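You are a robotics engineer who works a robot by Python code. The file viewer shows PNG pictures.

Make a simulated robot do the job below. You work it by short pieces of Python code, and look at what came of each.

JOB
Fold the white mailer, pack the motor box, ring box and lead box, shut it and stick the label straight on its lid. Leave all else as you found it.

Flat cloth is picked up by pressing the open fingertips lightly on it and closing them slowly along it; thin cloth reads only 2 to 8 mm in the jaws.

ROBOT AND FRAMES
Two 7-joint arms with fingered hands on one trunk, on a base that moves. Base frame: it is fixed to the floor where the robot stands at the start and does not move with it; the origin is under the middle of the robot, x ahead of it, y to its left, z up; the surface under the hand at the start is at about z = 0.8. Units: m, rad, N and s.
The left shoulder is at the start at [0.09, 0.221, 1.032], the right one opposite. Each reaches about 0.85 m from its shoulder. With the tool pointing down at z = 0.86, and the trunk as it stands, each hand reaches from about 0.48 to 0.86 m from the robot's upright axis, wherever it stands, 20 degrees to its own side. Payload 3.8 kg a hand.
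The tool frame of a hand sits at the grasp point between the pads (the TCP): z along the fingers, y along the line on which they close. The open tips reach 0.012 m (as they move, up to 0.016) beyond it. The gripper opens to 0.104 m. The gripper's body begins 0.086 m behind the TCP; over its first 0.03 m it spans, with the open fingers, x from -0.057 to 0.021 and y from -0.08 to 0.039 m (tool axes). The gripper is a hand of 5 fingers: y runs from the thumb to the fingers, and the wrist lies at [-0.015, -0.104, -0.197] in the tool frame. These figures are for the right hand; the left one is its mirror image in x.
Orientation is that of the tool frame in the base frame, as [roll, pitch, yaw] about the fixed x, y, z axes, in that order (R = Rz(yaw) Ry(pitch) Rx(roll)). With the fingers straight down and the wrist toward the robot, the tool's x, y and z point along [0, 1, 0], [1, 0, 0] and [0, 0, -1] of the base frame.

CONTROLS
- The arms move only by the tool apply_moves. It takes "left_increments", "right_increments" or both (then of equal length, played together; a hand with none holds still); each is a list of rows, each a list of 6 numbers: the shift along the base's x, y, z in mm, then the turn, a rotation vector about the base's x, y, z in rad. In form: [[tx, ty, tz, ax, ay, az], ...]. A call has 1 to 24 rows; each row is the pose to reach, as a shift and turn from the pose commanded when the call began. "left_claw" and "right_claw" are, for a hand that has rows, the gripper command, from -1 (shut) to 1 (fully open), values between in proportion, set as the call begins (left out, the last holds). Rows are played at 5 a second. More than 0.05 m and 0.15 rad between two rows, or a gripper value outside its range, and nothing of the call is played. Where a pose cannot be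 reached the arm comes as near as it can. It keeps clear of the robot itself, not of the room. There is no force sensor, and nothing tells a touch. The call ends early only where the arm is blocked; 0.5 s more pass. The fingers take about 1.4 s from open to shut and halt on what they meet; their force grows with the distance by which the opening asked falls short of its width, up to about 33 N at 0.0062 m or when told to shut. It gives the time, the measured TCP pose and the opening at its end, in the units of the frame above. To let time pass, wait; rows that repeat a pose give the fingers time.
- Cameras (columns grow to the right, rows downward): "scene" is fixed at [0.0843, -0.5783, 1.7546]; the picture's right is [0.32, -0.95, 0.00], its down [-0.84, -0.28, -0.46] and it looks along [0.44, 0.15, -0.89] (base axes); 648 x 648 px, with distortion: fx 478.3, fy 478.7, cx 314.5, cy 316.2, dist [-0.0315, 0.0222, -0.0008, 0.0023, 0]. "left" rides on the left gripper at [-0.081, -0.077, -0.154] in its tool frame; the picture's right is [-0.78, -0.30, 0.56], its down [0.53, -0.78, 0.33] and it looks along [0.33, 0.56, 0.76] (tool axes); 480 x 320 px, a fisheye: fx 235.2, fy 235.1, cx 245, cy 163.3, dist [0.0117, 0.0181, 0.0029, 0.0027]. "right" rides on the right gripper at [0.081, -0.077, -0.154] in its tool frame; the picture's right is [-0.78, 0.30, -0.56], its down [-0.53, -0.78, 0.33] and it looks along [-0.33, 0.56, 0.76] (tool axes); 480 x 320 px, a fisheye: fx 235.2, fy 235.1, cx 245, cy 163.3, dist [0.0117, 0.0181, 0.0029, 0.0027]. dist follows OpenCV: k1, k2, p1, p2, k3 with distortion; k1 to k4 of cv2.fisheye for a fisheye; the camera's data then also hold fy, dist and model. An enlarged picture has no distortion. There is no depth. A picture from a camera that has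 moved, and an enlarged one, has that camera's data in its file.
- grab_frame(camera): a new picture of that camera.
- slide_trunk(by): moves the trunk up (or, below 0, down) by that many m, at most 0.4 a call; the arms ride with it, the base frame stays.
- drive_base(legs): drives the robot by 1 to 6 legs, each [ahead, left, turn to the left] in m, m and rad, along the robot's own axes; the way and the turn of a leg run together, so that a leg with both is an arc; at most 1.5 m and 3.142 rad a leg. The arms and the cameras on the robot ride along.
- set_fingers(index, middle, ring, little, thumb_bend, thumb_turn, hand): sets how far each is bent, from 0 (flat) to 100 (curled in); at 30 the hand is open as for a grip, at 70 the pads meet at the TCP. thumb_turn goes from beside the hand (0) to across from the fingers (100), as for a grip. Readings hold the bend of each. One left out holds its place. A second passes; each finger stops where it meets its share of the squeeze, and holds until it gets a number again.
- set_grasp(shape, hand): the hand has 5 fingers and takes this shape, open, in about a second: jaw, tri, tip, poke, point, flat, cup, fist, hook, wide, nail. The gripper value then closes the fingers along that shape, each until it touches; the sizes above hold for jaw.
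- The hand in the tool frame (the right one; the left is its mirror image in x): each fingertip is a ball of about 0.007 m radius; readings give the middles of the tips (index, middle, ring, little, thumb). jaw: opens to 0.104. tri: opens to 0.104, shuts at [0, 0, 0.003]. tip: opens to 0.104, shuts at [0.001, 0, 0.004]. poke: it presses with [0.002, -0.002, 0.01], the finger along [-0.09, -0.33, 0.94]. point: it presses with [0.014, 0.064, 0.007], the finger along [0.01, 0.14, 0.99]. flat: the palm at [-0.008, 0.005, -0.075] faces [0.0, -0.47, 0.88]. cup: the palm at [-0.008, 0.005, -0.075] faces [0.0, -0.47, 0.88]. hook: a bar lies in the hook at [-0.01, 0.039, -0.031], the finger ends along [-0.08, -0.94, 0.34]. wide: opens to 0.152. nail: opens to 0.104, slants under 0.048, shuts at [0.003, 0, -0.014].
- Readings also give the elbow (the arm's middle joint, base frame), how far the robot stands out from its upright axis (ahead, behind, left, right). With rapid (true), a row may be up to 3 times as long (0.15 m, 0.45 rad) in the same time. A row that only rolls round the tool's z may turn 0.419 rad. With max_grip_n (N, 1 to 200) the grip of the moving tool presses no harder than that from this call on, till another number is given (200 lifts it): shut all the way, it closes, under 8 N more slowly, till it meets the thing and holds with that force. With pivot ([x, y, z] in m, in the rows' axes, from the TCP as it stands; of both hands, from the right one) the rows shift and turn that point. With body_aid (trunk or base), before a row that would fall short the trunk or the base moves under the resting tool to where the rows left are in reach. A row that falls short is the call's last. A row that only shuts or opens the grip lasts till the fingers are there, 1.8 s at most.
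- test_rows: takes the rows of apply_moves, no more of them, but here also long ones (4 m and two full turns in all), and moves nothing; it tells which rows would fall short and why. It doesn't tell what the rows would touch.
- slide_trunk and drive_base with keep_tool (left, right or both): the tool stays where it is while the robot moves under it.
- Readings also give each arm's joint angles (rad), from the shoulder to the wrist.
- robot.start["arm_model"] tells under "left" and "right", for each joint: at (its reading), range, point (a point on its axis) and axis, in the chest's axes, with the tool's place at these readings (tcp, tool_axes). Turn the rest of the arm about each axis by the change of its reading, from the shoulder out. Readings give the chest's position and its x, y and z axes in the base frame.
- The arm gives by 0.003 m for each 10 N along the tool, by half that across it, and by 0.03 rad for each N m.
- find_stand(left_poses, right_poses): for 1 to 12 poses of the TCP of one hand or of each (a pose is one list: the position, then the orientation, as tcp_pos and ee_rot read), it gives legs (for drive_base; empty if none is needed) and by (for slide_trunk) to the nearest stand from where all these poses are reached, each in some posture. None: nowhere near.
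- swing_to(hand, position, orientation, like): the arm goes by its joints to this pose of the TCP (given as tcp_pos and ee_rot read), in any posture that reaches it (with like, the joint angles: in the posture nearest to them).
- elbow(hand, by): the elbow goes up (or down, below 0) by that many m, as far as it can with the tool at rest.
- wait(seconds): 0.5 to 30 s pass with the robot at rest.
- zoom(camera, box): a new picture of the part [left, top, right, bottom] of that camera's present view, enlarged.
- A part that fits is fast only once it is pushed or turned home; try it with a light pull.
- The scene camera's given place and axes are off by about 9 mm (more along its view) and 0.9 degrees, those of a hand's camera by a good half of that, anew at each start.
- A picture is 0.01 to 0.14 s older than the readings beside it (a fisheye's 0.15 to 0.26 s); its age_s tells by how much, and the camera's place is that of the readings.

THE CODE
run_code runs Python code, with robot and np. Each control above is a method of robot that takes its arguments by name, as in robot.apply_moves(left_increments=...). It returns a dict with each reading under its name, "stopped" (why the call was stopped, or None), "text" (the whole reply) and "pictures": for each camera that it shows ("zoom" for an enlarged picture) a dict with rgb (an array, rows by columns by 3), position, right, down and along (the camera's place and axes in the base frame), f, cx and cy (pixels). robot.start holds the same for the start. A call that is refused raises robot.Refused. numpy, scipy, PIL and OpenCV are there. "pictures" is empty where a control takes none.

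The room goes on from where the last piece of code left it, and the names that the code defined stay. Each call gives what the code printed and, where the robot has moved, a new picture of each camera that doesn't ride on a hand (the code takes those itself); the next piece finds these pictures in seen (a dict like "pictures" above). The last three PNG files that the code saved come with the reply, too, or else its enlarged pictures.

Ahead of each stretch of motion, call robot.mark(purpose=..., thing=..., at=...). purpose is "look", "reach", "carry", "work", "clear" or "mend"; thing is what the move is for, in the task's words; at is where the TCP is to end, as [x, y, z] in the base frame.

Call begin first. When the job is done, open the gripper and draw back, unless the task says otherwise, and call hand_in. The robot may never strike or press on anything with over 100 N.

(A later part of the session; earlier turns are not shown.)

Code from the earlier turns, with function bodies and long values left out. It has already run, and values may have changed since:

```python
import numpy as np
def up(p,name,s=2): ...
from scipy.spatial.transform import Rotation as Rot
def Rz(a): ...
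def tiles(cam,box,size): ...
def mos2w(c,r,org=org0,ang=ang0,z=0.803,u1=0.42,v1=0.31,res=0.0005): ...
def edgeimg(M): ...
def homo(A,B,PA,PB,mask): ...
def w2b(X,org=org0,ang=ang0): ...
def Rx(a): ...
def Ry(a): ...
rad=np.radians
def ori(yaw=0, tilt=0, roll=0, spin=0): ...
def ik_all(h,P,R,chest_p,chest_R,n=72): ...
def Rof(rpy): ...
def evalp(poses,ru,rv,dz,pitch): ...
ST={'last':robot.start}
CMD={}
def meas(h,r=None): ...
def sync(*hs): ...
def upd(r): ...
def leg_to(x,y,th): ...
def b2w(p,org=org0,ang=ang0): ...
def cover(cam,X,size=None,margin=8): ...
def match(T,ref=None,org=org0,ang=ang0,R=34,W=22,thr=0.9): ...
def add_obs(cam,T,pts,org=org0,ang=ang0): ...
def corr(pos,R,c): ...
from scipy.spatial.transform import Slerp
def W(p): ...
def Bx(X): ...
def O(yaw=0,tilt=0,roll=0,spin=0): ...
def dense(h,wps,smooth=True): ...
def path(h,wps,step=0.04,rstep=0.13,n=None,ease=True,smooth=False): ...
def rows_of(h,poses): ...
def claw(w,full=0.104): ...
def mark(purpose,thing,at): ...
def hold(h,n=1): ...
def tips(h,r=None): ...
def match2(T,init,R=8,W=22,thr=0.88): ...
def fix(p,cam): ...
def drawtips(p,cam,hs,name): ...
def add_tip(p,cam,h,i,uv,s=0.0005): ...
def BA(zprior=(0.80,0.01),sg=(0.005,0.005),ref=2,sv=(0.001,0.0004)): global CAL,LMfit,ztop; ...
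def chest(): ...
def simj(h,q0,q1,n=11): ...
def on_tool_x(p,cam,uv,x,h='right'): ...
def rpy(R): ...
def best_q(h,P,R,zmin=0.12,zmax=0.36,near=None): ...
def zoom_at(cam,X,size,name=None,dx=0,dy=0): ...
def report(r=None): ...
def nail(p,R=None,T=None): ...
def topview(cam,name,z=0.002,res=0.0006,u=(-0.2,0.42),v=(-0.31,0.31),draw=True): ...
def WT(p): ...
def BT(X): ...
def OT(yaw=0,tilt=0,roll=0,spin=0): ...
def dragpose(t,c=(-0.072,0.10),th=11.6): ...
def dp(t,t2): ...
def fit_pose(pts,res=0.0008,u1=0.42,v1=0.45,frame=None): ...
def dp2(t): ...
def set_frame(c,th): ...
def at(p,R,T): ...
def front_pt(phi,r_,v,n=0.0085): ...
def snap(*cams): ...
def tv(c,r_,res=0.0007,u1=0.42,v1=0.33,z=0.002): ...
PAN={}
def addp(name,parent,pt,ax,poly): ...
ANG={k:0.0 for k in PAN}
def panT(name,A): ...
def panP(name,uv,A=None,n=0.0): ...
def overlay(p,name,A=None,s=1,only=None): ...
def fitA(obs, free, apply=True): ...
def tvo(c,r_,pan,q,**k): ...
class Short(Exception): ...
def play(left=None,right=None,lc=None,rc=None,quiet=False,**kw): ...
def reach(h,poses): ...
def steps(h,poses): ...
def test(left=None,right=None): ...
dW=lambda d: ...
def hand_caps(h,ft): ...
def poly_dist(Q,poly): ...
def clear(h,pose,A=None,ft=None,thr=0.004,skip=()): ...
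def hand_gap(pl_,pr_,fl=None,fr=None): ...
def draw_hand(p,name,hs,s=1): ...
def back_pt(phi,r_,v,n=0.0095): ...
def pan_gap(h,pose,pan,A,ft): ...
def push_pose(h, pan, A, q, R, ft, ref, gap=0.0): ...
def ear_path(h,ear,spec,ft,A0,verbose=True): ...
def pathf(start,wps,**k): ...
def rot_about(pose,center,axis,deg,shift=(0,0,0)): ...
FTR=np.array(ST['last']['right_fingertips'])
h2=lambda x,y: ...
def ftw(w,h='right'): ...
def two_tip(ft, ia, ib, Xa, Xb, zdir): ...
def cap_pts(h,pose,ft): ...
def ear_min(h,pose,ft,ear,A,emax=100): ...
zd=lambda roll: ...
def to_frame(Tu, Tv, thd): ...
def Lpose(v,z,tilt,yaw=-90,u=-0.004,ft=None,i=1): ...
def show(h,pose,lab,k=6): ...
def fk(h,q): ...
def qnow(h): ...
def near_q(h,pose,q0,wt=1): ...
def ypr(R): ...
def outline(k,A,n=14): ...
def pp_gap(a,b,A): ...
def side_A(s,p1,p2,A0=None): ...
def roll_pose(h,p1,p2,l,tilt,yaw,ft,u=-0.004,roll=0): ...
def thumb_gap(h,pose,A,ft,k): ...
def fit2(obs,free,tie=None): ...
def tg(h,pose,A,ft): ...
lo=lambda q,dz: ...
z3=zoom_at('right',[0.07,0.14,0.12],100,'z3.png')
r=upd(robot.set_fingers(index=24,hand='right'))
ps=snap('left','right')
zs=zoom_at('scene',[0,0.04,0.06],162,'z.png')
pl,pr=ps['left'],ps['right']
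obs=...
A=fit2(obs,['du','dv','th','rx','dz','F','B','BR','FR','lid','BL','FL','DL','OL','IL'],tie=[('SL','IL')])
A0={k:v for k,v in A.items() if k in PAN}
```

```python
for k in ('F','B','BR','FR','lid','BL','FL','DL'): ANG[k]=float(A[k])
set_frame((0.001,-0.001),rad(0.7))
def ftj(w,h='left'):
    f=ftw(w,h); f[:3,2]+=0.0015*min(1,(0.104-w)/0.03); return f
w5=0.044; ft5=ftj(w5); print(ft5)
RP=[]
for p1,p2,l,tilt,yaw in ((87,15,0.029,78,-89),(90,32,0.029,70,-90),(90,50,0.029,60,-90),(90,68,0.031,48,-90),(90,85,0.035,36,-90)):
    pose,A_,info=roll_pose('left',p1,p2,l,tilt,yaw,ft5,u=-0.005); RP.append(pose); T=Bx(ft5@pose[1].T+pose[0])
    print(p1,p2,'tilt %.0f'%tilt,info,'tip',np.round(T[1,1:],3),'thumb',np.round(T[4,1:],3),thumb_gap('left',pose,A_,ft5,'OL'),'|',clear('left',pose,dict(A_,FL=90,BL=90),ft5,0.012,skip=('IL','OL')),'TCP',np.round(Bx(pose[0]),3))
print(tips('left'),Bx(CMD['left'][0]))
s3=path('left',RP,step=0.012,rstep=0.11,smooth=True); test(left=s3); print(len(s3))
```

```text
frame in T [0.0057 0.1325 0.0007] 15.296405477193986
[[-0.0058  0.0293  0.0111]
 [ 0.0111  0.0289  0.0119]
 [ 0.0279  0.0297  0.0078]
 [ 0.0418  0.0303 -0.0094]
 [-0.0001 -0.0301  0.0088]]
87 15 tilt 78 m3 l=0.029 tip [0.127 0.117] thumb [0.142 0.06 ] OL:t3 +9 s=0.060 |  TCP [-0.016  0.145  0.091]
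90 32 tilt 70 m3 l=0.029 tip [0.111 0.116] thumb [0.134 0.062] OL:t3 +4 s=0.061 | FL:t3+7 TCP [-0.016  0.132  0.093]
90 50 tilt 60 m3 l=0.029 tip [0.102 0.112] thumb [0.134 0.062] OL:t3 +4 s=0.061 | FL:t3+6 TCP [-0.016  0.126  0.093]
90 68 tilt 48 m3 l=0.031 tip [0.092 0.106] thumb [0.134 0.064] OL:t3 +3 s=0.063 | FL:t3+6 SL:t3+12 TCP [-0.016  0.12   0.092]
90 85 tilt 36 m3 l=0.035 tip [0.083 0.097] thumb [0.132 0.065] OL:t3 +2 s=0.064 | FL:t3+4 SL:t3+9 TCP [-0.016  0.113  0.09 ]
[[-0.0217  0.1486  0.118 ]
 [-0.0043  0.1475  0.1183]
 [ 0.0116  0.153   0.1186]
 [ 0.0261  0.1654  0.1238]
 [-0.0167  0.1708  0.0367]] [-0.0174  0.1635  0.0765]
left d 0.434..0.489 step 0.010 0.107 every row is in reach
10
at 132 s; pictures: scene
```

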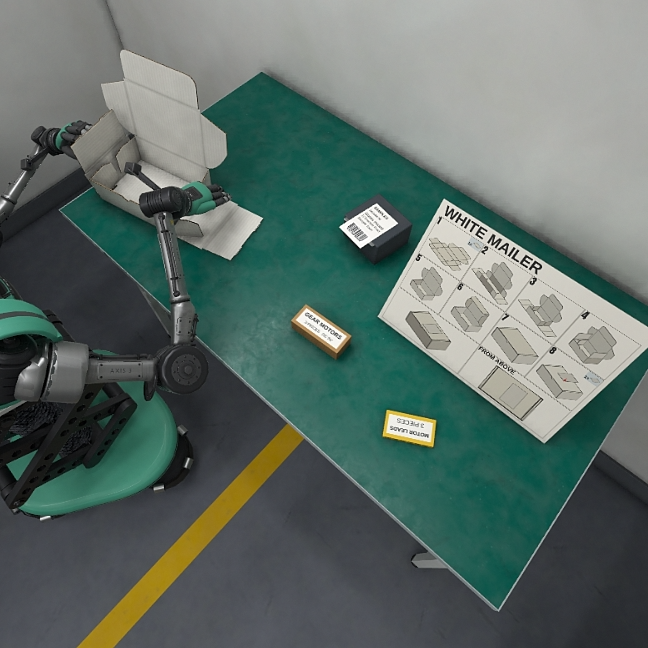

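```python
FJ={0.0:np.array([[-0.006,0.007,0.004],[0.011,0.007,0.004],[0.027,0.008,0],[0.042,0.01,-0.012],[0,-0.008,0.003]]),
    0.05:np.array([[-0.0056,0.0309,0.0046],[0.011,0.0325,0.0034],[0.0263,0.0327,-0.0003],[0.0421,0.0346,-0.0117],[0.0001,-0.0324,0.0034]]),
    0.071:np.array([[-0.0052,0.0416,0.0042],[0.0112,0.0421,0.0039],[0.0279,0.0419,0.],[0.0426,0.044,-0.013],[0.0004,-0.0422,0.0024]]),
    0.104:np.array([[-0.006,0.059,0.003],[0.011,0.059,0.004],[0.028,0.06,0],[0.043,0.057,-0.019],[0,-0.06,0.002]]),
    0.151:FTR*np.array([-1,1,1])}
def ftj(w,h='left'):
    ks=sorted(FJ); Y=np.array([FJ[k] for k in ks]).reshape(len(ks),-1)
    return np.array([np.interp(w,ks,Y[:,i]) for i in range(15)]).reshape(5,3)*np.array([1 if h=='left' else -1,1,1])
ft5=ftj(w5); RP=[]
for p1,p2,l,tilt,yaw in ((87,15,0.030,79,-89),(90,32,0.030,72,-90),(90,50,0.030,62,-90),(90,68,0.032,50,-90),(90,85,0.036,37,-90)):
    pose,A_,info=roll_pose('left',p1,p2,l,tilt,yaw,ft5,u=-0.005); RP.append(pose); T=Bx(ft5@pose[1].T+pose[0])
    print(p1,p2,info,'tip',np.round(T[1,1:],3),'thumb',np.round(T[4,1:],3),thumb_gap('left',pose,A_,ft5,'OL'),'TCP',np.round(Bx(pose[0]),3))
P0,R0_=CMD['left']; mid=(P0+(RP[0][0]-P0)*np.array([0.35,0.35,0.6]),Slerp([0,1],Rot.from_matrix([R0_,RP[0][1]]))(0.4).as_matrix())
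s3=[mid]+pathf(mid,RP,step=0.012,rstep=0.11,smooth=True,ease=False); test(left=s3)
mark('work','white mailer: roll the left side over',s3[-1][0])
r=play(left=s3,lc=claw(w5))
print(tips('left'),tips('right'))
ps=snap('left','right'); zs=zoom_at('scene',[0,0.04,0.06],162,'z.png')
```

```text
87 15 i3 l=0.029 tip [0.128 0.118] thumb [0.14  0.061] OL:t3 +6 s=0.060 TCP [-0.016  0.137  0.09 ]
90 32 i3 l=0.029 tip [0.112 0.118] thumb [0.13  0.062] OL:t3 -0 s=0.061 TCP [-0.016  0.124  0.091]
90 50 i3 l=0.029 tip [0.102 0.114] thumb [0.13  0.062] OL:t3 -1 s=0.061 TCP [-0.016  0.119  0.089]
90 68 i3 l=0.031 tip [0.092 0.108] thumb [0.13  0.062] OL:t3 -1 s=0.061 TCP [-0.016  0.113  0.087]
90 85 i3 l=0.035 tip [0.082 0.099] thumb [0.129 0.063] OL:t3 -2 s=0.062 TCP [-0.016  0.107  0.084]
left d 0.434..0.489 step 0.012 0.100 every row is in reach
left tcp [-0.0142  0.108   0.0847] err mm [1.8 0.7 0.8] rot [0.003 0.001 0.001] w 0.0436 q [ 0.56  0.74  0.08  1.79  1.94 -1.39 -0.98] elb [-0.29  0.4   0.04]
right tcp [-0.0229 -0.1407  0.051 ] err mm [-0.5 -0.4  0.3] rot [-0.001 -0.003  0.003] w 0.131 q [ 1.12  0.53 -0.75  1.93  0.76 -1.45  0.96] elb [-0.37 -0.38  0.08]
[[-0.0199  0.0824  0.0993]
 [-0.0032  0.0829  0.0983]
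 [ 0.0125  0.085   0.1019]
 [ 0.0278  0.09    0.1131]
 [-0.0142  0.1301  0.0645]] [[ 0.0385 -0.1368  0.0536]
 [ 0.0617 -0.1675  0.0507]
 [ 0.058  -0.1885  0.0525]
 [ 0.0448 -0.209   0.0692]
 [-0.1056 -0.1317  0.0667]]
at 135 s; pictures: scene, l.png, r.png, z.png
```

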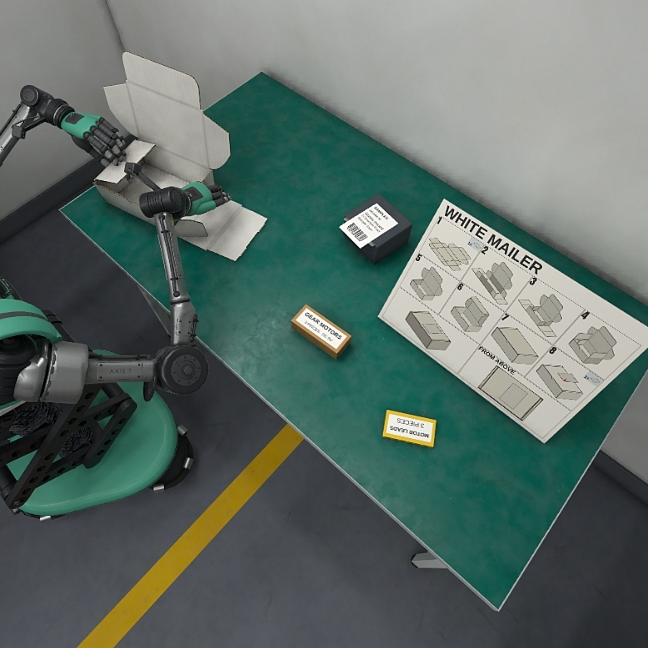

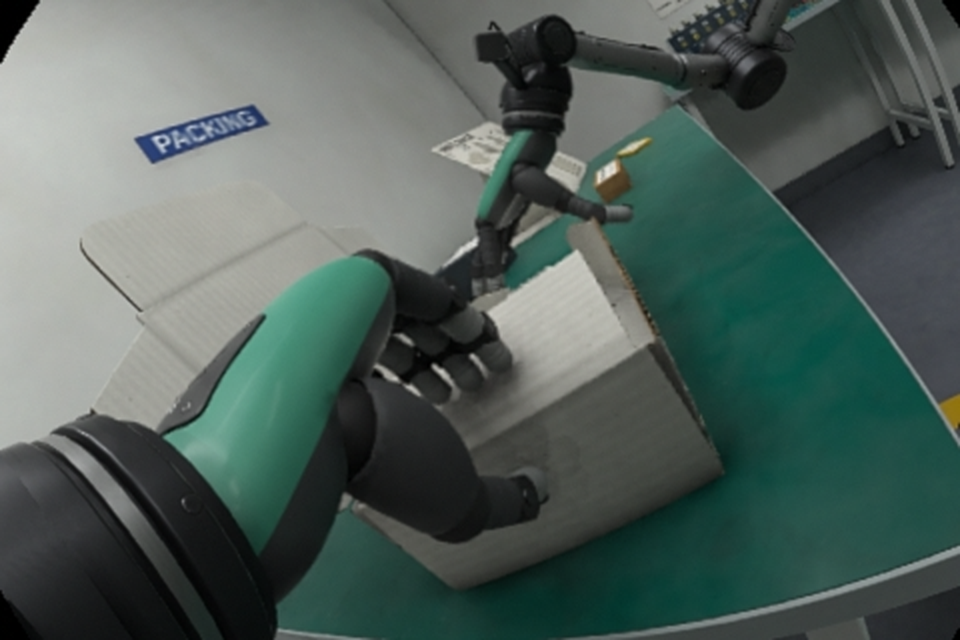

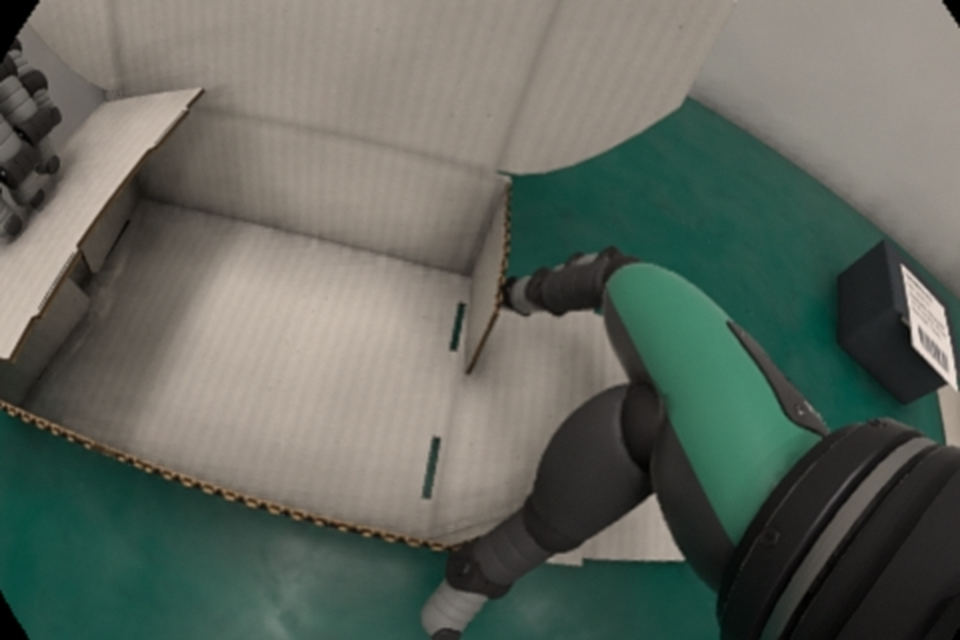

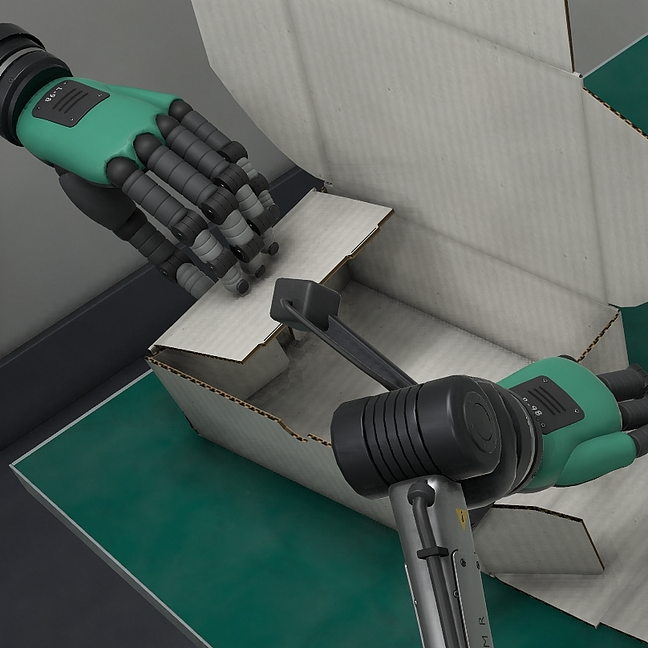

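```python
pl,pr=ps['left'],ps['right']
obs=[(zs,(393,209),'IL',(0.074,0.284)),(zs,(241,362),'IL',(-0.074,0.284)),(zs,(148,360),'F',(-0.1578,0.119)),(zs,(581,519),'FR',(-0.1397,-0.194)),(zs,(148,350),'OL',(-0.081,0.201)),(zs,(315,188),'OL',(0.081,0.201)),(zs,(198,435),'base',(-0.081,0.12)),(zs,(620,308),'B',(0.1578,-0.119)),(zs,(597,626),'OR',(-0.081,-0.201)),
(pr,h2(458,326),'base',(0.042,-0.115)),(pr,h2(431,467),'base',(-0.042,-0.115)),(pr,h2(510,178),'B',(0.1578,-0.119)),(pr,h2(497,316),'BR',(0.1397,-0.194)),(pr,h2(469,374),'BR',(0.083,-0.192)),(pr,h2(448,549),'F',(-0.1578,-0.119)),(pr,h2(203,90),'IL',(0.074,0.284)),(pr,h2(10,358),'IL',(-0.074,0.284)),
(pl,h2(578,252),'IL',(-0.074,0.284)),(pl,h2(647,345),'OL',(-0.081,0.201)),(pl,h2(724,472),'base',(-0.081,0.12)),(pl,h2(461,589),'base',(0.081,0.12)),(zs,(580,76),'lid',(0.314,-0.111)),(zs,(211,66),'DL',(0.2265,0.1797)),(pr,h2(683,105),'DR',(0.2265,-0.1797))]
ANG.update(OL=88,SL=38,IL=38)
A=fit2(obs,['du','dv','th','F','B','BR','FR','lid','OL','IL'],tie=[('SL','IL')])
for k in A:
    if k in PAN: ANG[k]=float(A[k])
set_frame((A['du']/1000,A['dv']/1000),rad(A['th']))
for k,q in (('IL',(0.074,0.284)),('IL',(0.077,0.207)),('BL',(0.1524,0.169)),('FL',(-0.1524,0.169))): print(k,panP(k,q,ANG))
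print(tips('left'),tips('right'),ST['last']['right_bend']); print(ear_min('right',meas('right'),ST['last']['right_fingertips'],'BR',ANG))
overlay(zs,'z.png'); z1=zoom_at('right',[0.03,0.11,0.07],110,'z1.png'); z2=zoom_at('scene',[0.0,0.11,0.07],108,'z2.png')
```

```text
{'du': 1.4, 'dv': -10.1, 'th': 0.6, 'F': 84.7, 'B': 83.9, 'BR': 87.1, 'FR': 27.6, 'lid': -3.5, 'OL': 91.3, 'IL': 37.9} res mm [0.6 0.9 3.6 0.4 1.7 1.4 1.1 2.6 2.  2.  2.3 3.  1.4 0.5 3.9 3.1 1.5 2.2 1.3 2.5 2.3 0.2 1.  0.4]
frame in T [0.0097 0.1232 0.0007] 15.915842832870206
IL [0.074  0.0401 0.1028]
IL [0.077  0.1151 0.0855]
BL [0.0375 0.1201 0.0784]
FL [-0.0365  0.1198  0.0778]
[[-0.0203  0.0927  0.0993]
 [-0.0036  0.093   0.0983]
 [ 0.0121  0.0949  0.1019]
 [ 0.0275  0.0998  0.1131]
 [-0.0141  0.1404  0.0645]] [[ 0.0357 -0.1271  0.0536]
 [ 0.0586 -0.1581  0.0507]
 [ 0.0546 -0.179   0.0525]
 [ 0.0413 -0.1994  0.0692]
 [-0.1083 -0.1204  0.0667]] [28.0, 13.0, 8.0, 0.0, 0.0, 100.0]
BR e=90 i3 rho 0.050 h 0.048 off -0.008
at 135 s; pictures: z.png, z1.png, z2.png
```

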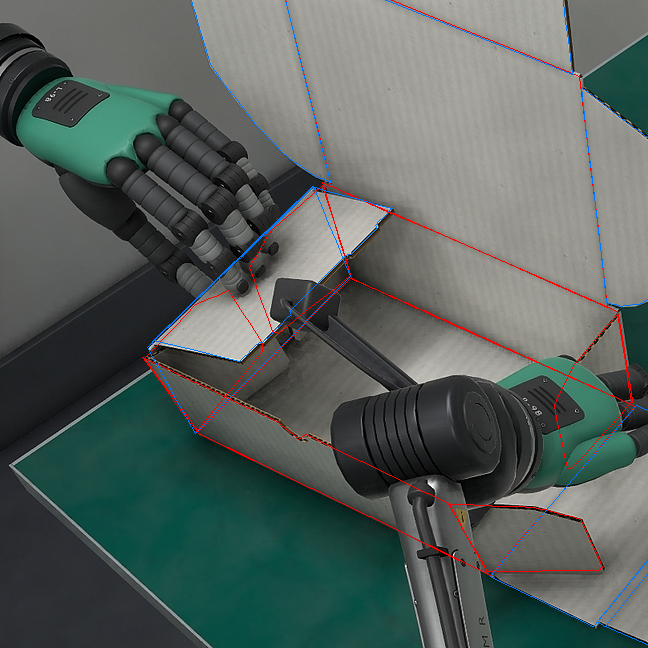

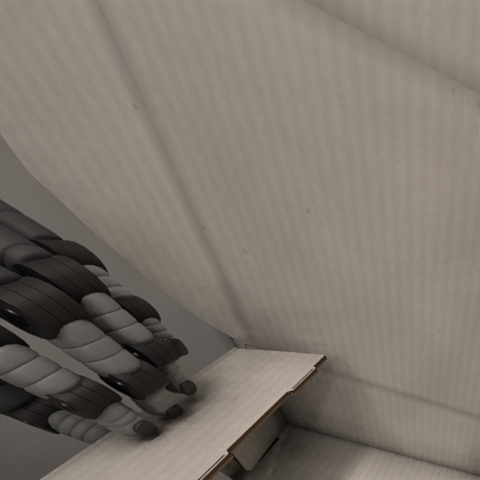

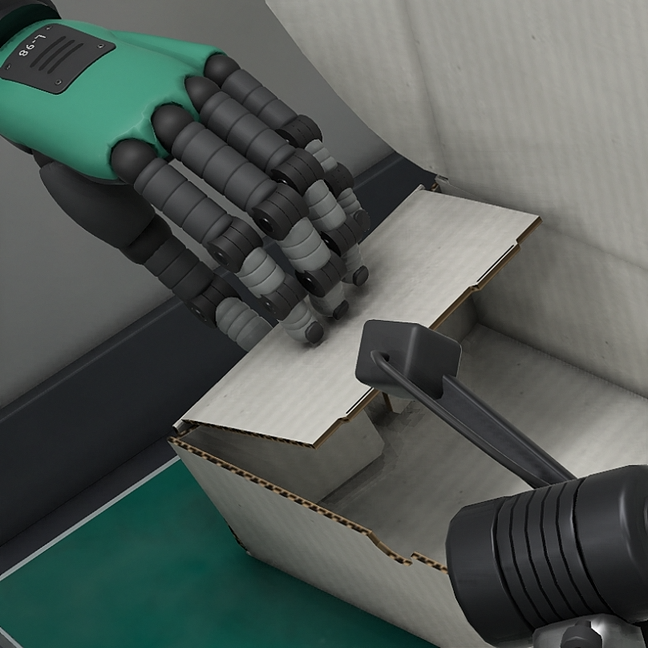

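```python
ft5=np.array(ST['last']['left_fingertips']); RP=[]
for p1,p2,l,tilt in ((90,82,0.033,37),(90,97,0.039,22),(90,113,0.043,11),(90,128,0.047,-2)):
    pose,A_,info=roll_pose('left',p1,p2,l,tilt,-90,ft5,u=-0.004); RP.append(pose); T=Bx(ft5@pose[1].T+pose[0])
    print(p1,p2,info,'tip',np.round(T[1,1:],3),'thumb',np.round(T[4,1:],3),thumb_gap('left',pose,A_,ft5,'OL'),'|',clear('left',pose,A_,ft5,0.012,skip=('IL','OL','FL','BL')),hand_gap(pose,meas('right'),fl=ft5))
s4=path('left',RP,step=0.012,rstep=0.11,smooth=True); test(left=s4)
mark('work','white mailer: roll the left side over',s4[-1][0])
r=play(left=s4)
print(tips('left'),tips('right'))
ps=snap('left','right'); zs=zoom_at('scene',[0,0.04,0.06],162,'z.png')
```

```text
90 82 m3 l=0.033 tip [0.085 0.099] thumb [0.132 0.065] OL:t3 +2 s=0.064 | SL:t3+9 m1-cam 184
90 97 m3 l=0.039 tip [0.076 0.089] thumb [0.131 0.068] OL:t3 +0 s=0.067 | SL:t3+4 m1-cam 172
90 113 m3 l=0.043 tip [0.073 0.075] thumb [0.13  0.065] OL:t3 -0 s=0.064 | SL:t3+3 i1-cam 171
90 128 m3 l=0.047 tip [0.073 0.061] thumb [0.131 0.065] OL:t3 +0 s=0.080 | SL:t3+0 m1-i3 164
left d 0.423..0.432 step 0.008 0.104 every row is in reach
left tcp [-0.0138  0.1029  0.0663] err mm [ 1.2  2.  -0.2] rot [0.006 0.    0.006] w 0.0447 q [ 1.05  0.83 -0.44  1.83  1.51 -1.63 -0.59] elb [-0.21  0.4   0.11]
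right tcp [-0.0255 -0.1298  0.0508] err mm [-0.3  0.1  0.1] rot [-0.003 -0.003  0.001] w 0.1302 q [ 1.12  0.53 -0.75  1.93  0.76 -1.45  0.96] elb [-0.38 -0.36  0.08]
[[-0.0193  0.0737  0.0615]
 [-0.0024  0.0734  0.0609]
 [ 0.0131  0.0743  0.0651]
 [ 0.0284  0.0712  0.077 ]
 [-0.014   0.1328  0.0646]] [[ 0.0357 -0.1261  0.0516]
 [ 0.0588 -0.1578  0.0505]
 [ 0.0547 -0.1787  0.0523]
 [ 0.0413 -0.1991  0.0691]
 [-0.1088 -0.1178  0.066 ]]
at 137 s; pictures: scene, l.png, r.png, z.png
```

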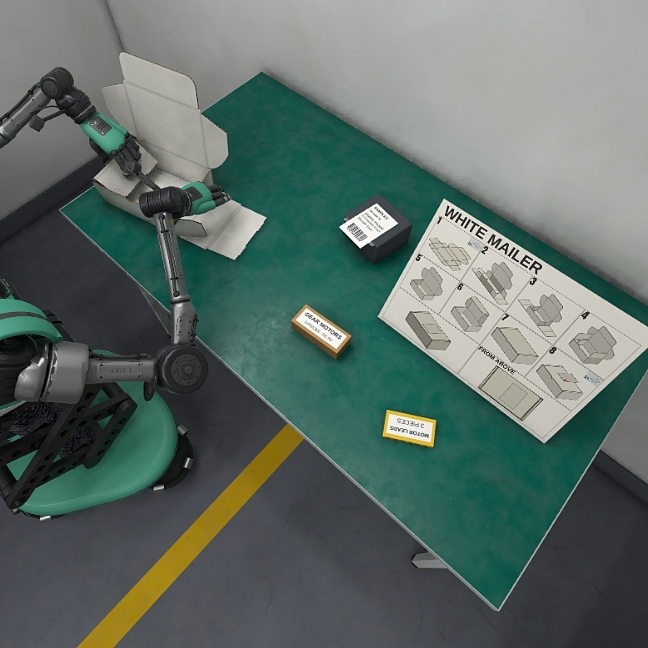

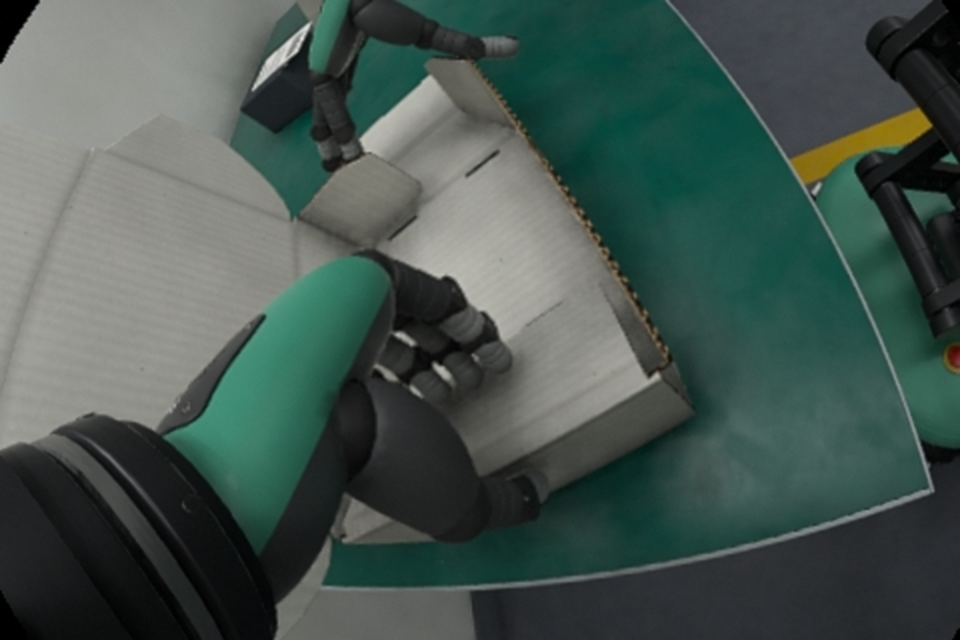

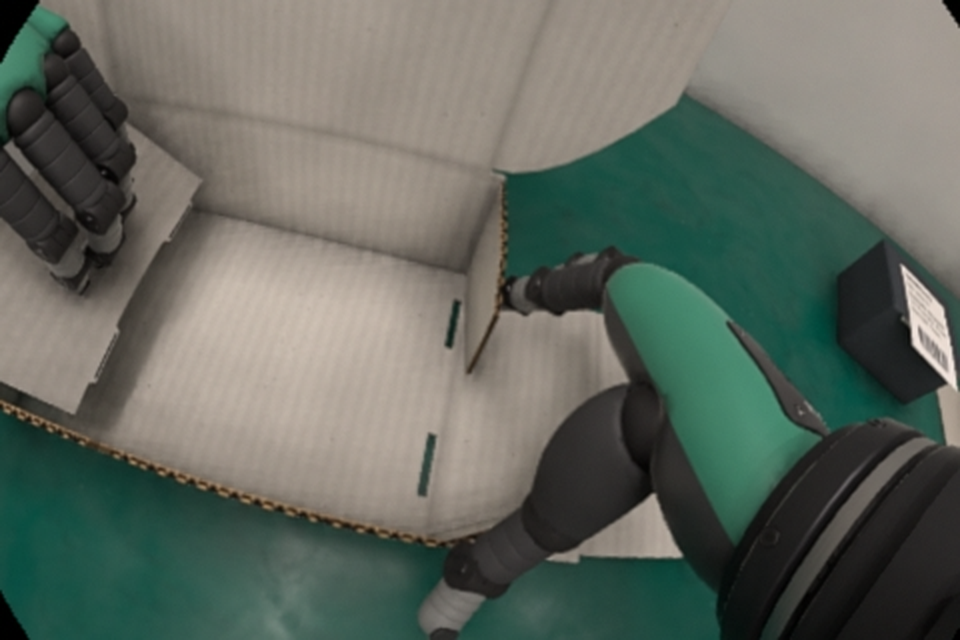

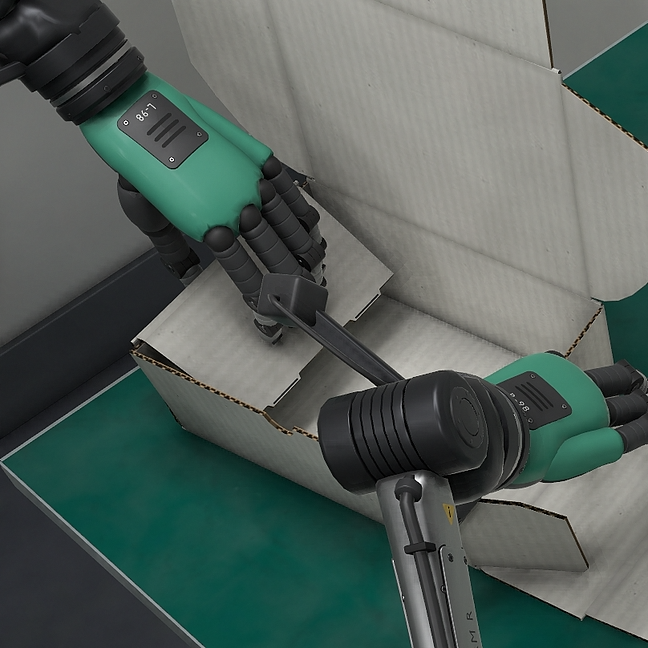

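```python
pl,pr=ps['left'],ps['right']
obs=[(zs,(392,273),'IL',(0.074,0.284)),(zs,(131,352),'F',(-0.1578,0.119)),(zs,(132,341),'OL',(-0.081,0.201)),(zs,(182,429),'base',(-0.081,0.12)),(zs,(603,304),'B',(0.1578,-0.119)),(zs,(582,618),'OR',(-0.081,-0.201)),
(pr,h2(453,323),'base',(0.042,-0.115)),(pr,h2(427,464),'base',(-0.042,-0.115)),(pr,h2(504,176),'B',(0.1578,-0.119)),(pr,h2(497,316),'BR',(0.1397,-0.194)),(pr,h2(202,181),'IL',(0.074,0.284)),(pr,h2(75,413),'IL',(-0.074,0.284)),(pl,h2(694,413),'base',(-0.081,0.12)),(pl,h2(660,377),'OL',(-0.081,0.201))]
ANG.update(OL=88,SL=62,IL=62)
A=fit2(obs,['du','dv','th','F','B','BR','OL','IL'],tie=[('SL','IL')])
for k in A:
    if k in PAN: ANG[k]=float(A[k])
set_frame((A['du']/1000,A['dv']/1000),rad(A['th'])); print(tips('left'))
E1=(W([-0.014,0.119,0.039]),O(-90,-10))
print(clear('left',E1,side_A('L',90,180),ftj(0.009),0.008))
P0,R0_=CMD['left']; sl=Slerp([0,1],Rot.from_matrix([R0_,E1[1]]))
s5=[(P0+(E1[0]-P0)*np.array([a,a,b]),sl(b).as_matrix()) for a,b in ((0.2,0.3),(0.42,0.58),(0.65,0.8),(0.86,0.93),(1,1),(1,1),(1,1))]
test(left=s5)
mark('work','white mailer: press the left inner wall out against the ears',E1[0])
r=play(left=s5,lc=-1,max_grip_n=24)
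print(tips('left'),tips('right'))
ps=snap('left','right'); zs=zoom_at('scene',[0,0.04,0.06],162,'z.png')
```

```text
{'du': 1.3, 'dv': 4.2, 'th': 0.4, 'F': 85.4, 'B': 84.7, 'BR': 84.8, 'OL': 90.9, 'IL': 64.0} res mm [1.3 2.4 0.8 1.  1.4 1.3 1.5 1.8 2.3 0.7 0.7 0.5 1.2 0.9]
frame in T [0.0098 0.1275 0.0007] 16.297084726309183
[[-0.0201  0.0697  0.0615]
 [-0.0032  0.0693  0.0609]
 [ 0.0123  0.07    0.0651]
 [ 0.0276  0.0668  0.077 ]
 [-0.0144  0.1287  0.0646]]
FL:t2+1 BL:r3+5 OL:t2+0 SL:t2+0 IL:i3-3
left d 0.425..0.426 step 0.009 0.042 every row is in reach
left tcp [-0.0122  0.1214  0.0396] err mm [1.8 2.4 0.6] rot [0.005 0.002 0.002] w 0.0265 q [ 1.06  0.85 -0.51  1.82  1.44 -1.68 -0.6 ] elb [-0.21  0.4   0.11]
right tcp [-0.0274 -0.1336  0.0507] err mm [-0.   0.3 -0. ] rot [-0.001 -0.    -0.   ] w 0.1301 q [ 1.12  0.53 -0.75  1.93  0.76 -1.45  0.96] elb [-0.38 -0.37  0.08]
[[-0.0188  0.1051  0.033 ]
 [-0.0017  0.1038  0.0337]
 [ 0.0151  0.1043  0.0377]
 [ 0.0306  0.1019  0.048 ]
 [-0.0126  0.1385  0.0406]] [[ 0.0333 -0.1298  0.0521]
 [ 0.0566 -0.1622  0.0501]
 [ 0.0525 -0.183   0.0519]
 [ 0.039  -0.2033  0.0687]
 [-0.1106 -0.1209  0.0661]]
at 139 s; pictures: scene, l.png, r.png, z.png
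```

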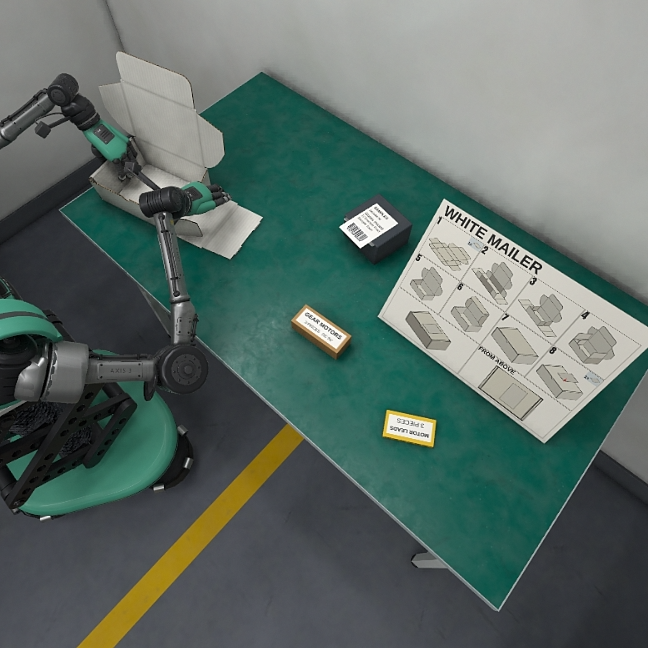

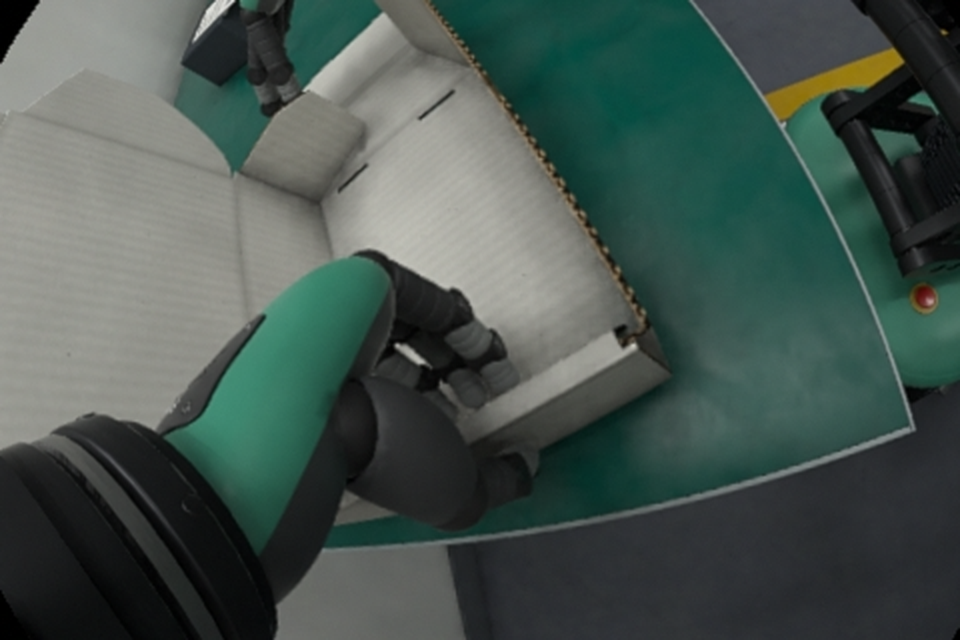

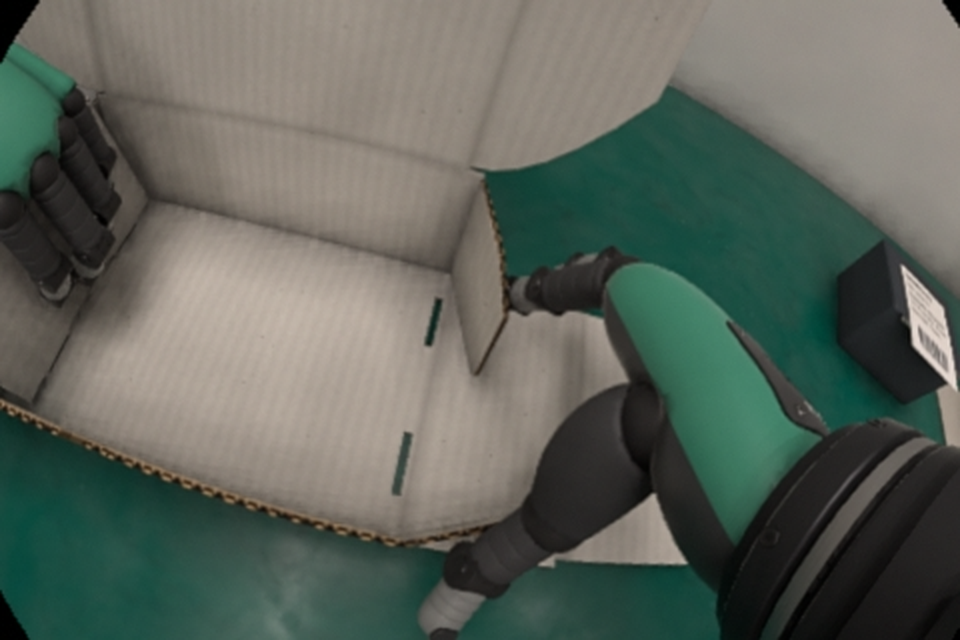

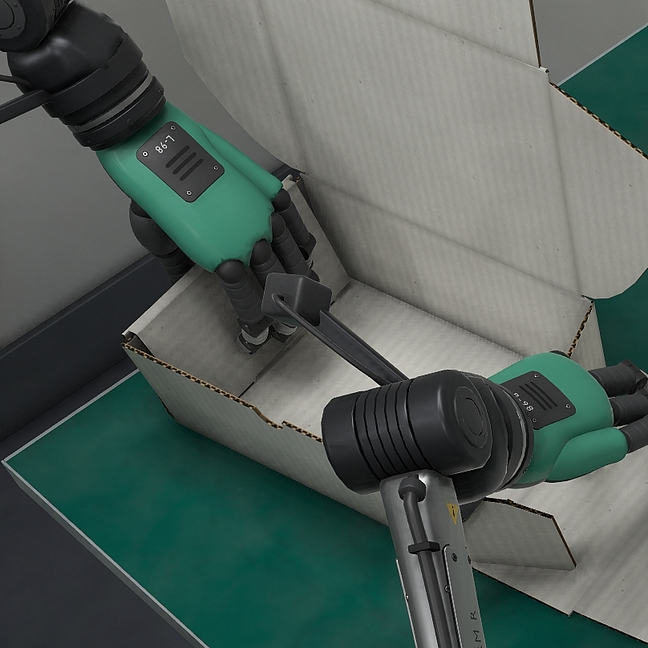

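```python
pl,pr=ps['left'],ps['right']
z1=zoom_at('right',[-0.01,0.10,0.01],120,'z1.png'); z2=zoom_at('scene',[-0.02,0.11,0.04],108,'z2.png'); z3=zoom_at('left',[-0.07,0.115,0.06],100,'z3.png')
print(ST['last']['left_bend'])
```

```text
[63.0, 62.0, 63.0, 64.0, 60.0, 100.0]
at 139 s; pictures: z1.png, z2.png, z3.png
```

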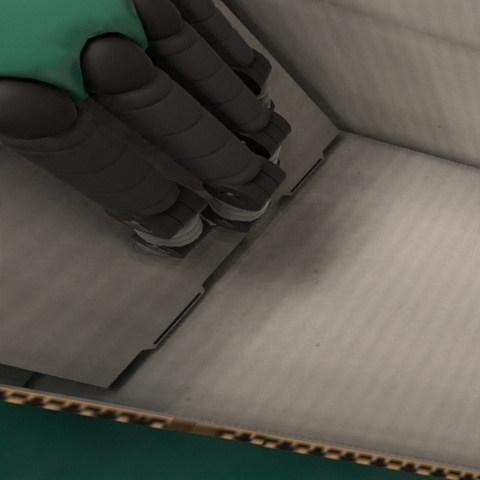

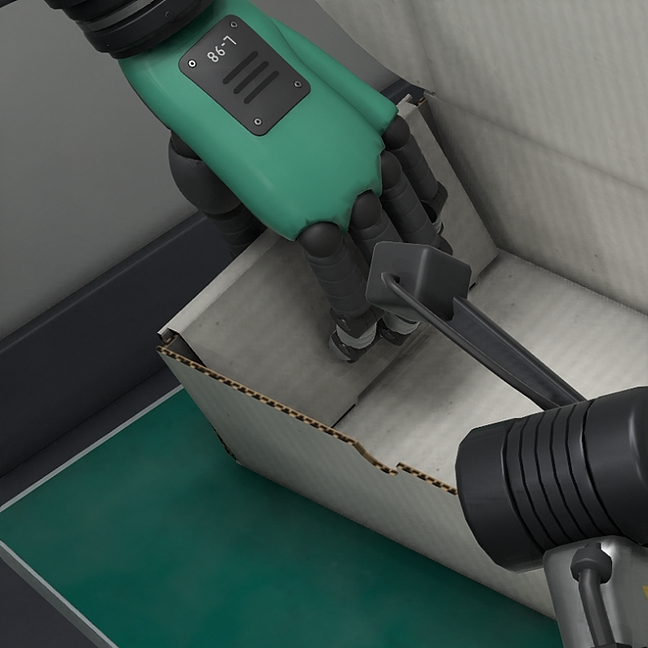

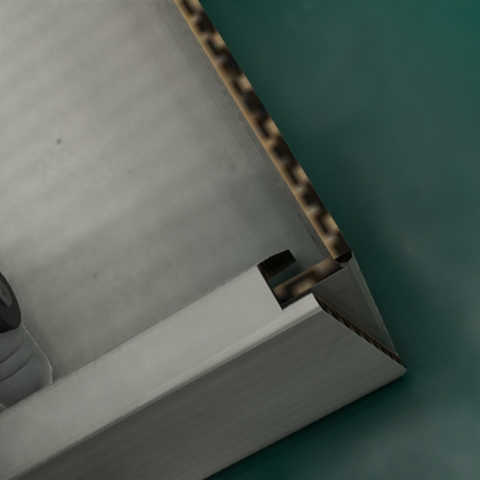

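```python
obs=[(z1,(108,387),'IL',(-0.074,0.284)),(z1,(339,131),'IL',(0.074,0.284)),(z2,(497,250),'IL',(0.074,0.284)),(z2,(157,349),'F',(-0.1578,0.119)),(z2,(158,333),'OL',(-0.081,0.201)),(z2,(237,461),'base',(-0.081,0.12)),(zs,(594,301),'B',(0.1578,-0.119)),(zs,(570,614),'OR',(-0.081,-0.201)),
(pr,h2(433,322),'base',(0.042,-0.115)),(pr,h2(402,463),'base',(-0.042,-0.115)),(pr,h2(484,173),'B',(0.1578,-0.119)),(pr,h2(399,545),'F',(-0.1578,-0.119)),(z3,(406,371),'base',(-0.081,0.12)),(z3,(318,299),'OL',(-0.081,0.201)),(z3,(260,265),'IL',(-0.077,0.207)),(z3,(346,258),'F',(-0.1578,0.119)),(pl,h2(436,105),'base',(-0.042,-0.115)),(pl,h2(353,178),'base',(0.042,-0.115)),(pr,h2(507,315),'BR',(0.1397,-0.194))]
ANG.update(OL=88,SL=80,IL=85)
A=fit2(obs,['du','dv','th','F','B','BR','OL','SL','IL'])
for k in A:
    if k in PAN: ANG[k]=float(A[k])
set_frame((A['du']/1000,A['dv']/1000),rad(A['th'])); print(tips('left'))
for q in ((0.042,0.287),(0,0.207),(0,0.2005)): print(panP('IL' if q[1]>0.205 else 'OL',q,ANG))
overlay(z1,'z1.png',s=2)
r=upd(robot.grab_frame(camera='left')) if False else None
```

```text
{'du': -0.2, 'dv': 11.8, 'th': -0.9, 'F': 84.6, 'B': 84.0, 'BR': 72.8, 'OL': 90.8, 'SL': 105.8, 'IL': 59.3} res mm [1.3 0.7 0.7 3.7 2.2 2.4 2.6 4.1 2.2 2.  2.6 4.4 2.1 1.7 0.3 1.2 0.5 0.1 0.5]
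frame in T [0.0063 0.1388 0.0007] 15.349005222971051
[[-0.0202  0.093   0.033 ]
 [-0.0031  0.092   0.0337]
 [ 0.0137  0.0928  0.0377]
 [ 0.0293  0.0906  0.048 ]
 [-0.0145  0.1265  0.0406]]
[0.042  0.0942 0.001 ]
[0.     0.1137 0.0786]
[0.     0.1199 0.0805]
at 139 s; pictures: z1.png
```

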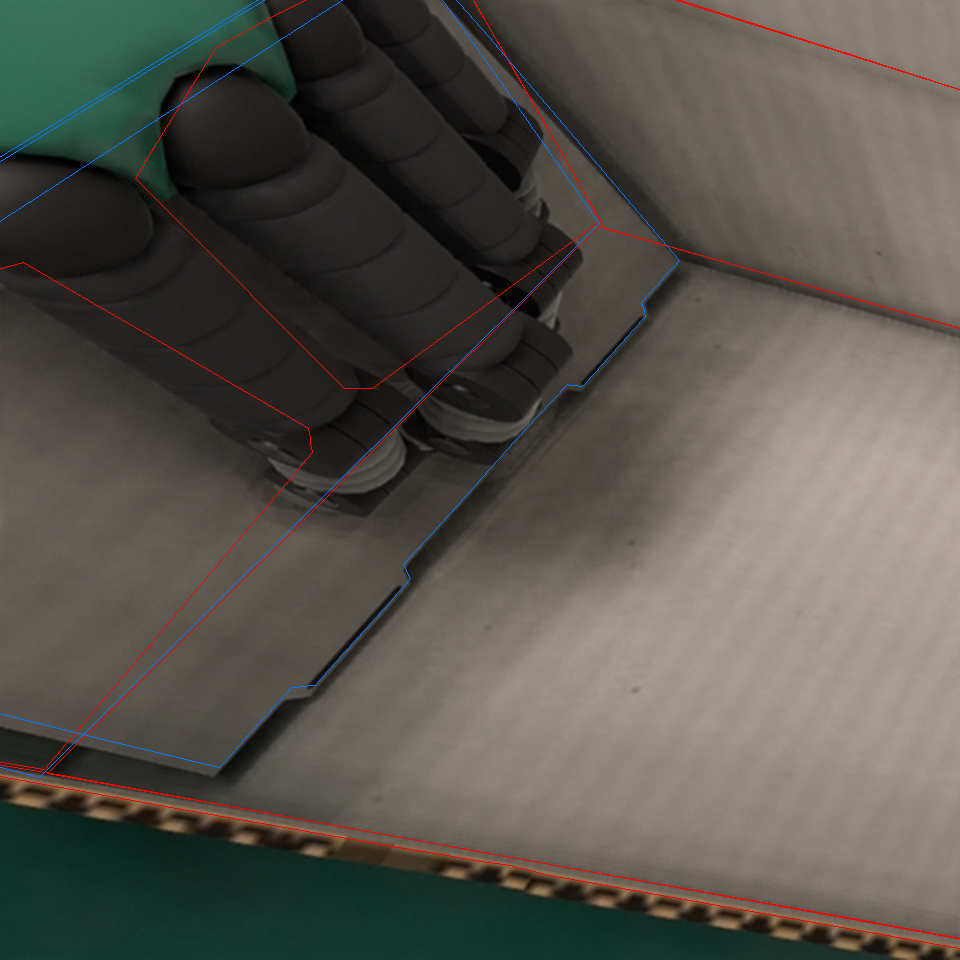

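```python
P0,R0_=CMD['left']; print(Bx(P0))
E2=rot_about(CMD['left'],[-0.0145,0.1265,0.0406],[1,0,0],-9,shift=(0,0.004,-0.001))
print(Bx(ftj(0.02)@E2[1].T+E2[0]),Bx(ftj(0.02)@R0_.T+P0))
s6=path('left',[E2],n=3,ease=False)+[E2]*2; test(left=s6)
mark('work','white mailer: left tabs into their slots',E2[0])
r=play(left=s6,lc=-1,max_grip_n=200)
print(tips('left'),r['left_bend']); print([l for l in r['text'].split('\n') if 'click' in l.lower() or 'hear' in l.lower()])
z1=zoom_at('right',[-0.01,0.10,0.01],120,'z1.png'); z2=zoom_at('scene',[-0.02,0.11,0.04],108,'z2.png'); z3=zoom_at('left',[-0.07,0.115,0.06],100,'z3.png')
```

```text
[-0.0156  0.107   0.039 ]
[[-0.0212  0.0944  0.0366]
 [-0.0043  0.094   0.037 ]
 [ 0.0114  0.0935  0.0408]
 [ 0.0268  0.0916  0.0525]
 [-0.0159  0.1288  0.0382]] [[-0.0212  0.0913  0.0319]
 [-0.0043  0.0909  0.0323]
 [ 0.0114  0.0898  0.036 ]
 [ 0.0268  0.0861  0.0473]
 [-0.0159  0.125   0.039 ]]
left d 0.423..0.424 step 0.001 0.052 every row is in reach
left tcp [-0.0154  0.1114  0.0416] err mm [0.2 0.5 0.5] rot [0.002 0.    0.004] w 0.0126 q [ 0.94  0.9  -0.38  1.84  1.55 -1.57 -0.68] elb [-0.23  0.4   0.11]
right tcp [-0.0248 -0.146   0.0507] err mm [ 0.   0.1 -0. ] rot [-0.003 -0.003  0.001] w 0.1302 q [ 1.12  0.53 -0.75  1.93  0.76 -1.45  0.96] elb [-0.38 -0.38  0.08]
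[[-0.0223  0.1018  0.0382]
 [-0.004   0.1007  0.0384]
 [ 0.012   0.0989  0.0419]
 [ 0.027   0.1004  0.0525]
 [-0.0168  0.1202  0.0405]] [68.0, 68.0, 66.0, 68.0, 66.0, 100.0]
[]
at 141 s; pictures: scene, z1.png, z2.png, z3.png
```

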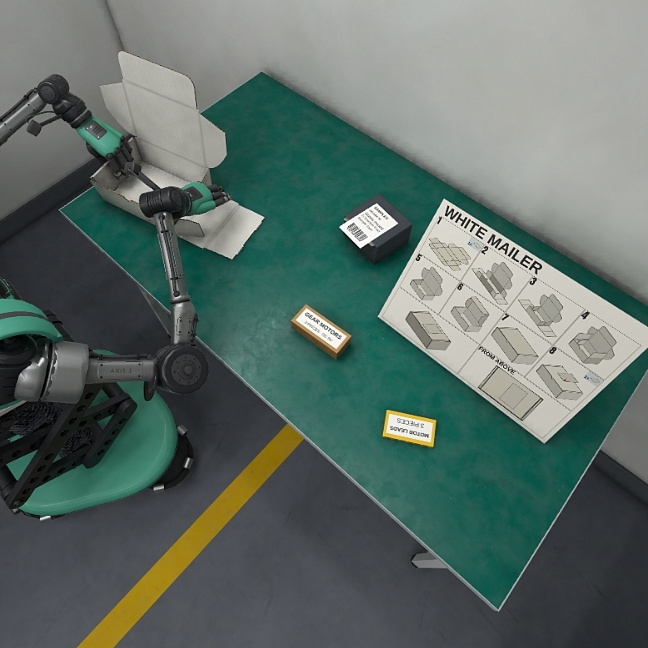

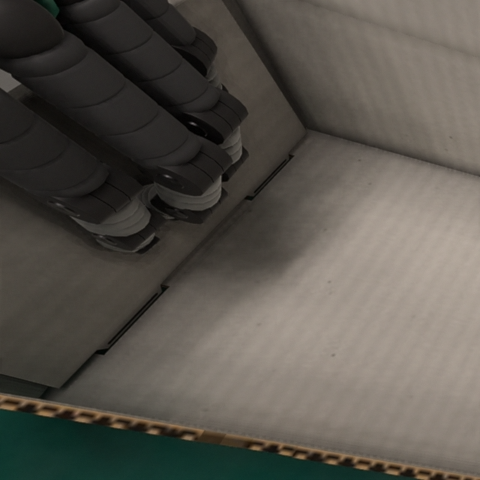

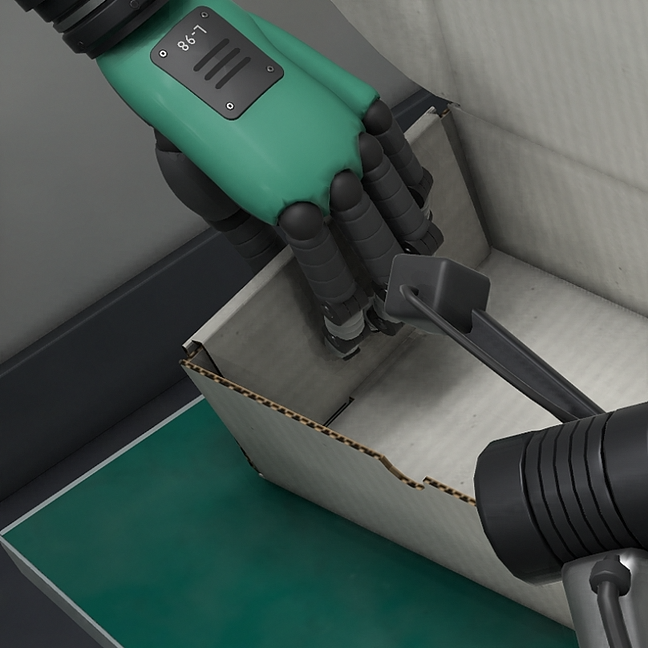

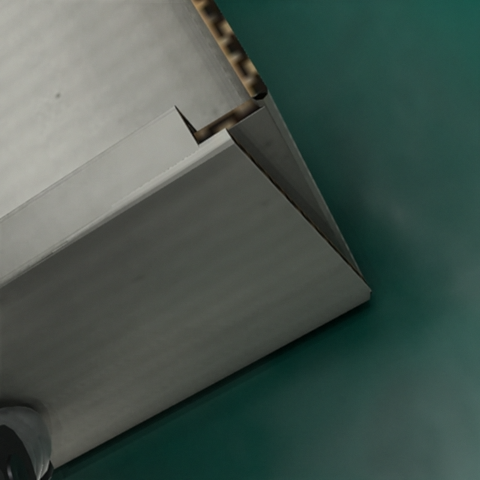

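```python
print(r['text']); print([k for k in r.keys()])
za=zoom_at('right',[-0.042,0.106,0.003],54,'z1.png'); zb=zoom_at('right',[0.042,0.106,0.003],54,'z2.png')
```

```text
clock: 140.7
left_tcp_pos: [0.7823, 0.2052, 0.8405]
left_ee_rot: [-3.122, 0.003, -0.182]
left_gripper_width: 0.0126
left_shape: jaw
left_bend: [68.0, 68.0, 66.0, 68.0, 66.0, 100.0]
left_fingertips: [[-0.0071, 0.0096, 0.0032], [0.0112, 0.011, 0.0029], [0.0272, 0.0131, -0.0007], [0.0422, 0.0117, -0.0113], [-0.0012, -0.0088, 0.0012]]
left_joint angles: [0.935, 0.902, -0.384, 1.838, 1.552, -1.567, -0.677]
left_elbow: [0.626, 0.5335, 0.904]
right_tcp_pos: [0.7215, -0.0451, 0.8496]
right_ee_rot: [-3.129, -0.345, 1.193]
right_gripper_width: 0.1302
right_shape: fingers
right_bend: [29.0, 13.0, 8.0, 0.0, 0.0, 100.0]
right_fingertips: [[0.015, 0.0589, 0.003], [-0.0113, 0.0879, -0.0049], [-0.0307, 0.0877, -0.0138], [-0.0462, 0.078, -0.0371], [0.0018, -0.0843, -0.0145]]
right_joint angles: [1.124, 0.531, -0.749, 1.934, 0.756, -1.45, 0.96]
right_elbow: [0.3295, -0.2075, 0.8794]
left joints allow a turn about the tool's z of: [2.443, -3.316]
trunk travel left (down, up): [-0.13, 0.327]
robot x, y, heading: [0.2241, 0.2414, -0.466]
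stands out: [0.672, 0.39, 0.522, 0.427]
chest position: [0.2701, 0.2168, 1.0487]
chest axes: [[0.8578, -0.4338, -0.2757], [0.4512, 0.8924, 0.0], [0.2461, -0.1244, 0.9612]]
['stopped', 'text', 'clock', 'left_tcp_pos', 'left_ee_rot', 'left_gripper_width', 'left_shape', 'left_bend', 'left_fingertips', 'left_joint angles', 'left_elbow', 'right_tcp_pos', 'right_ee_rot', 'right_gripper_width', 'right_shape', 'right_bend', 'right_fingertips', 'right_joint angles', 'right_elbow', "left joints allow a turn about the tool's z of", 'trunk travel left (down, up)', 'robot x, y, heading', 'stands out', 'chest position', 'chest axes', 'pictures']
at 141 s; pictures: z1.png, z2.png
```

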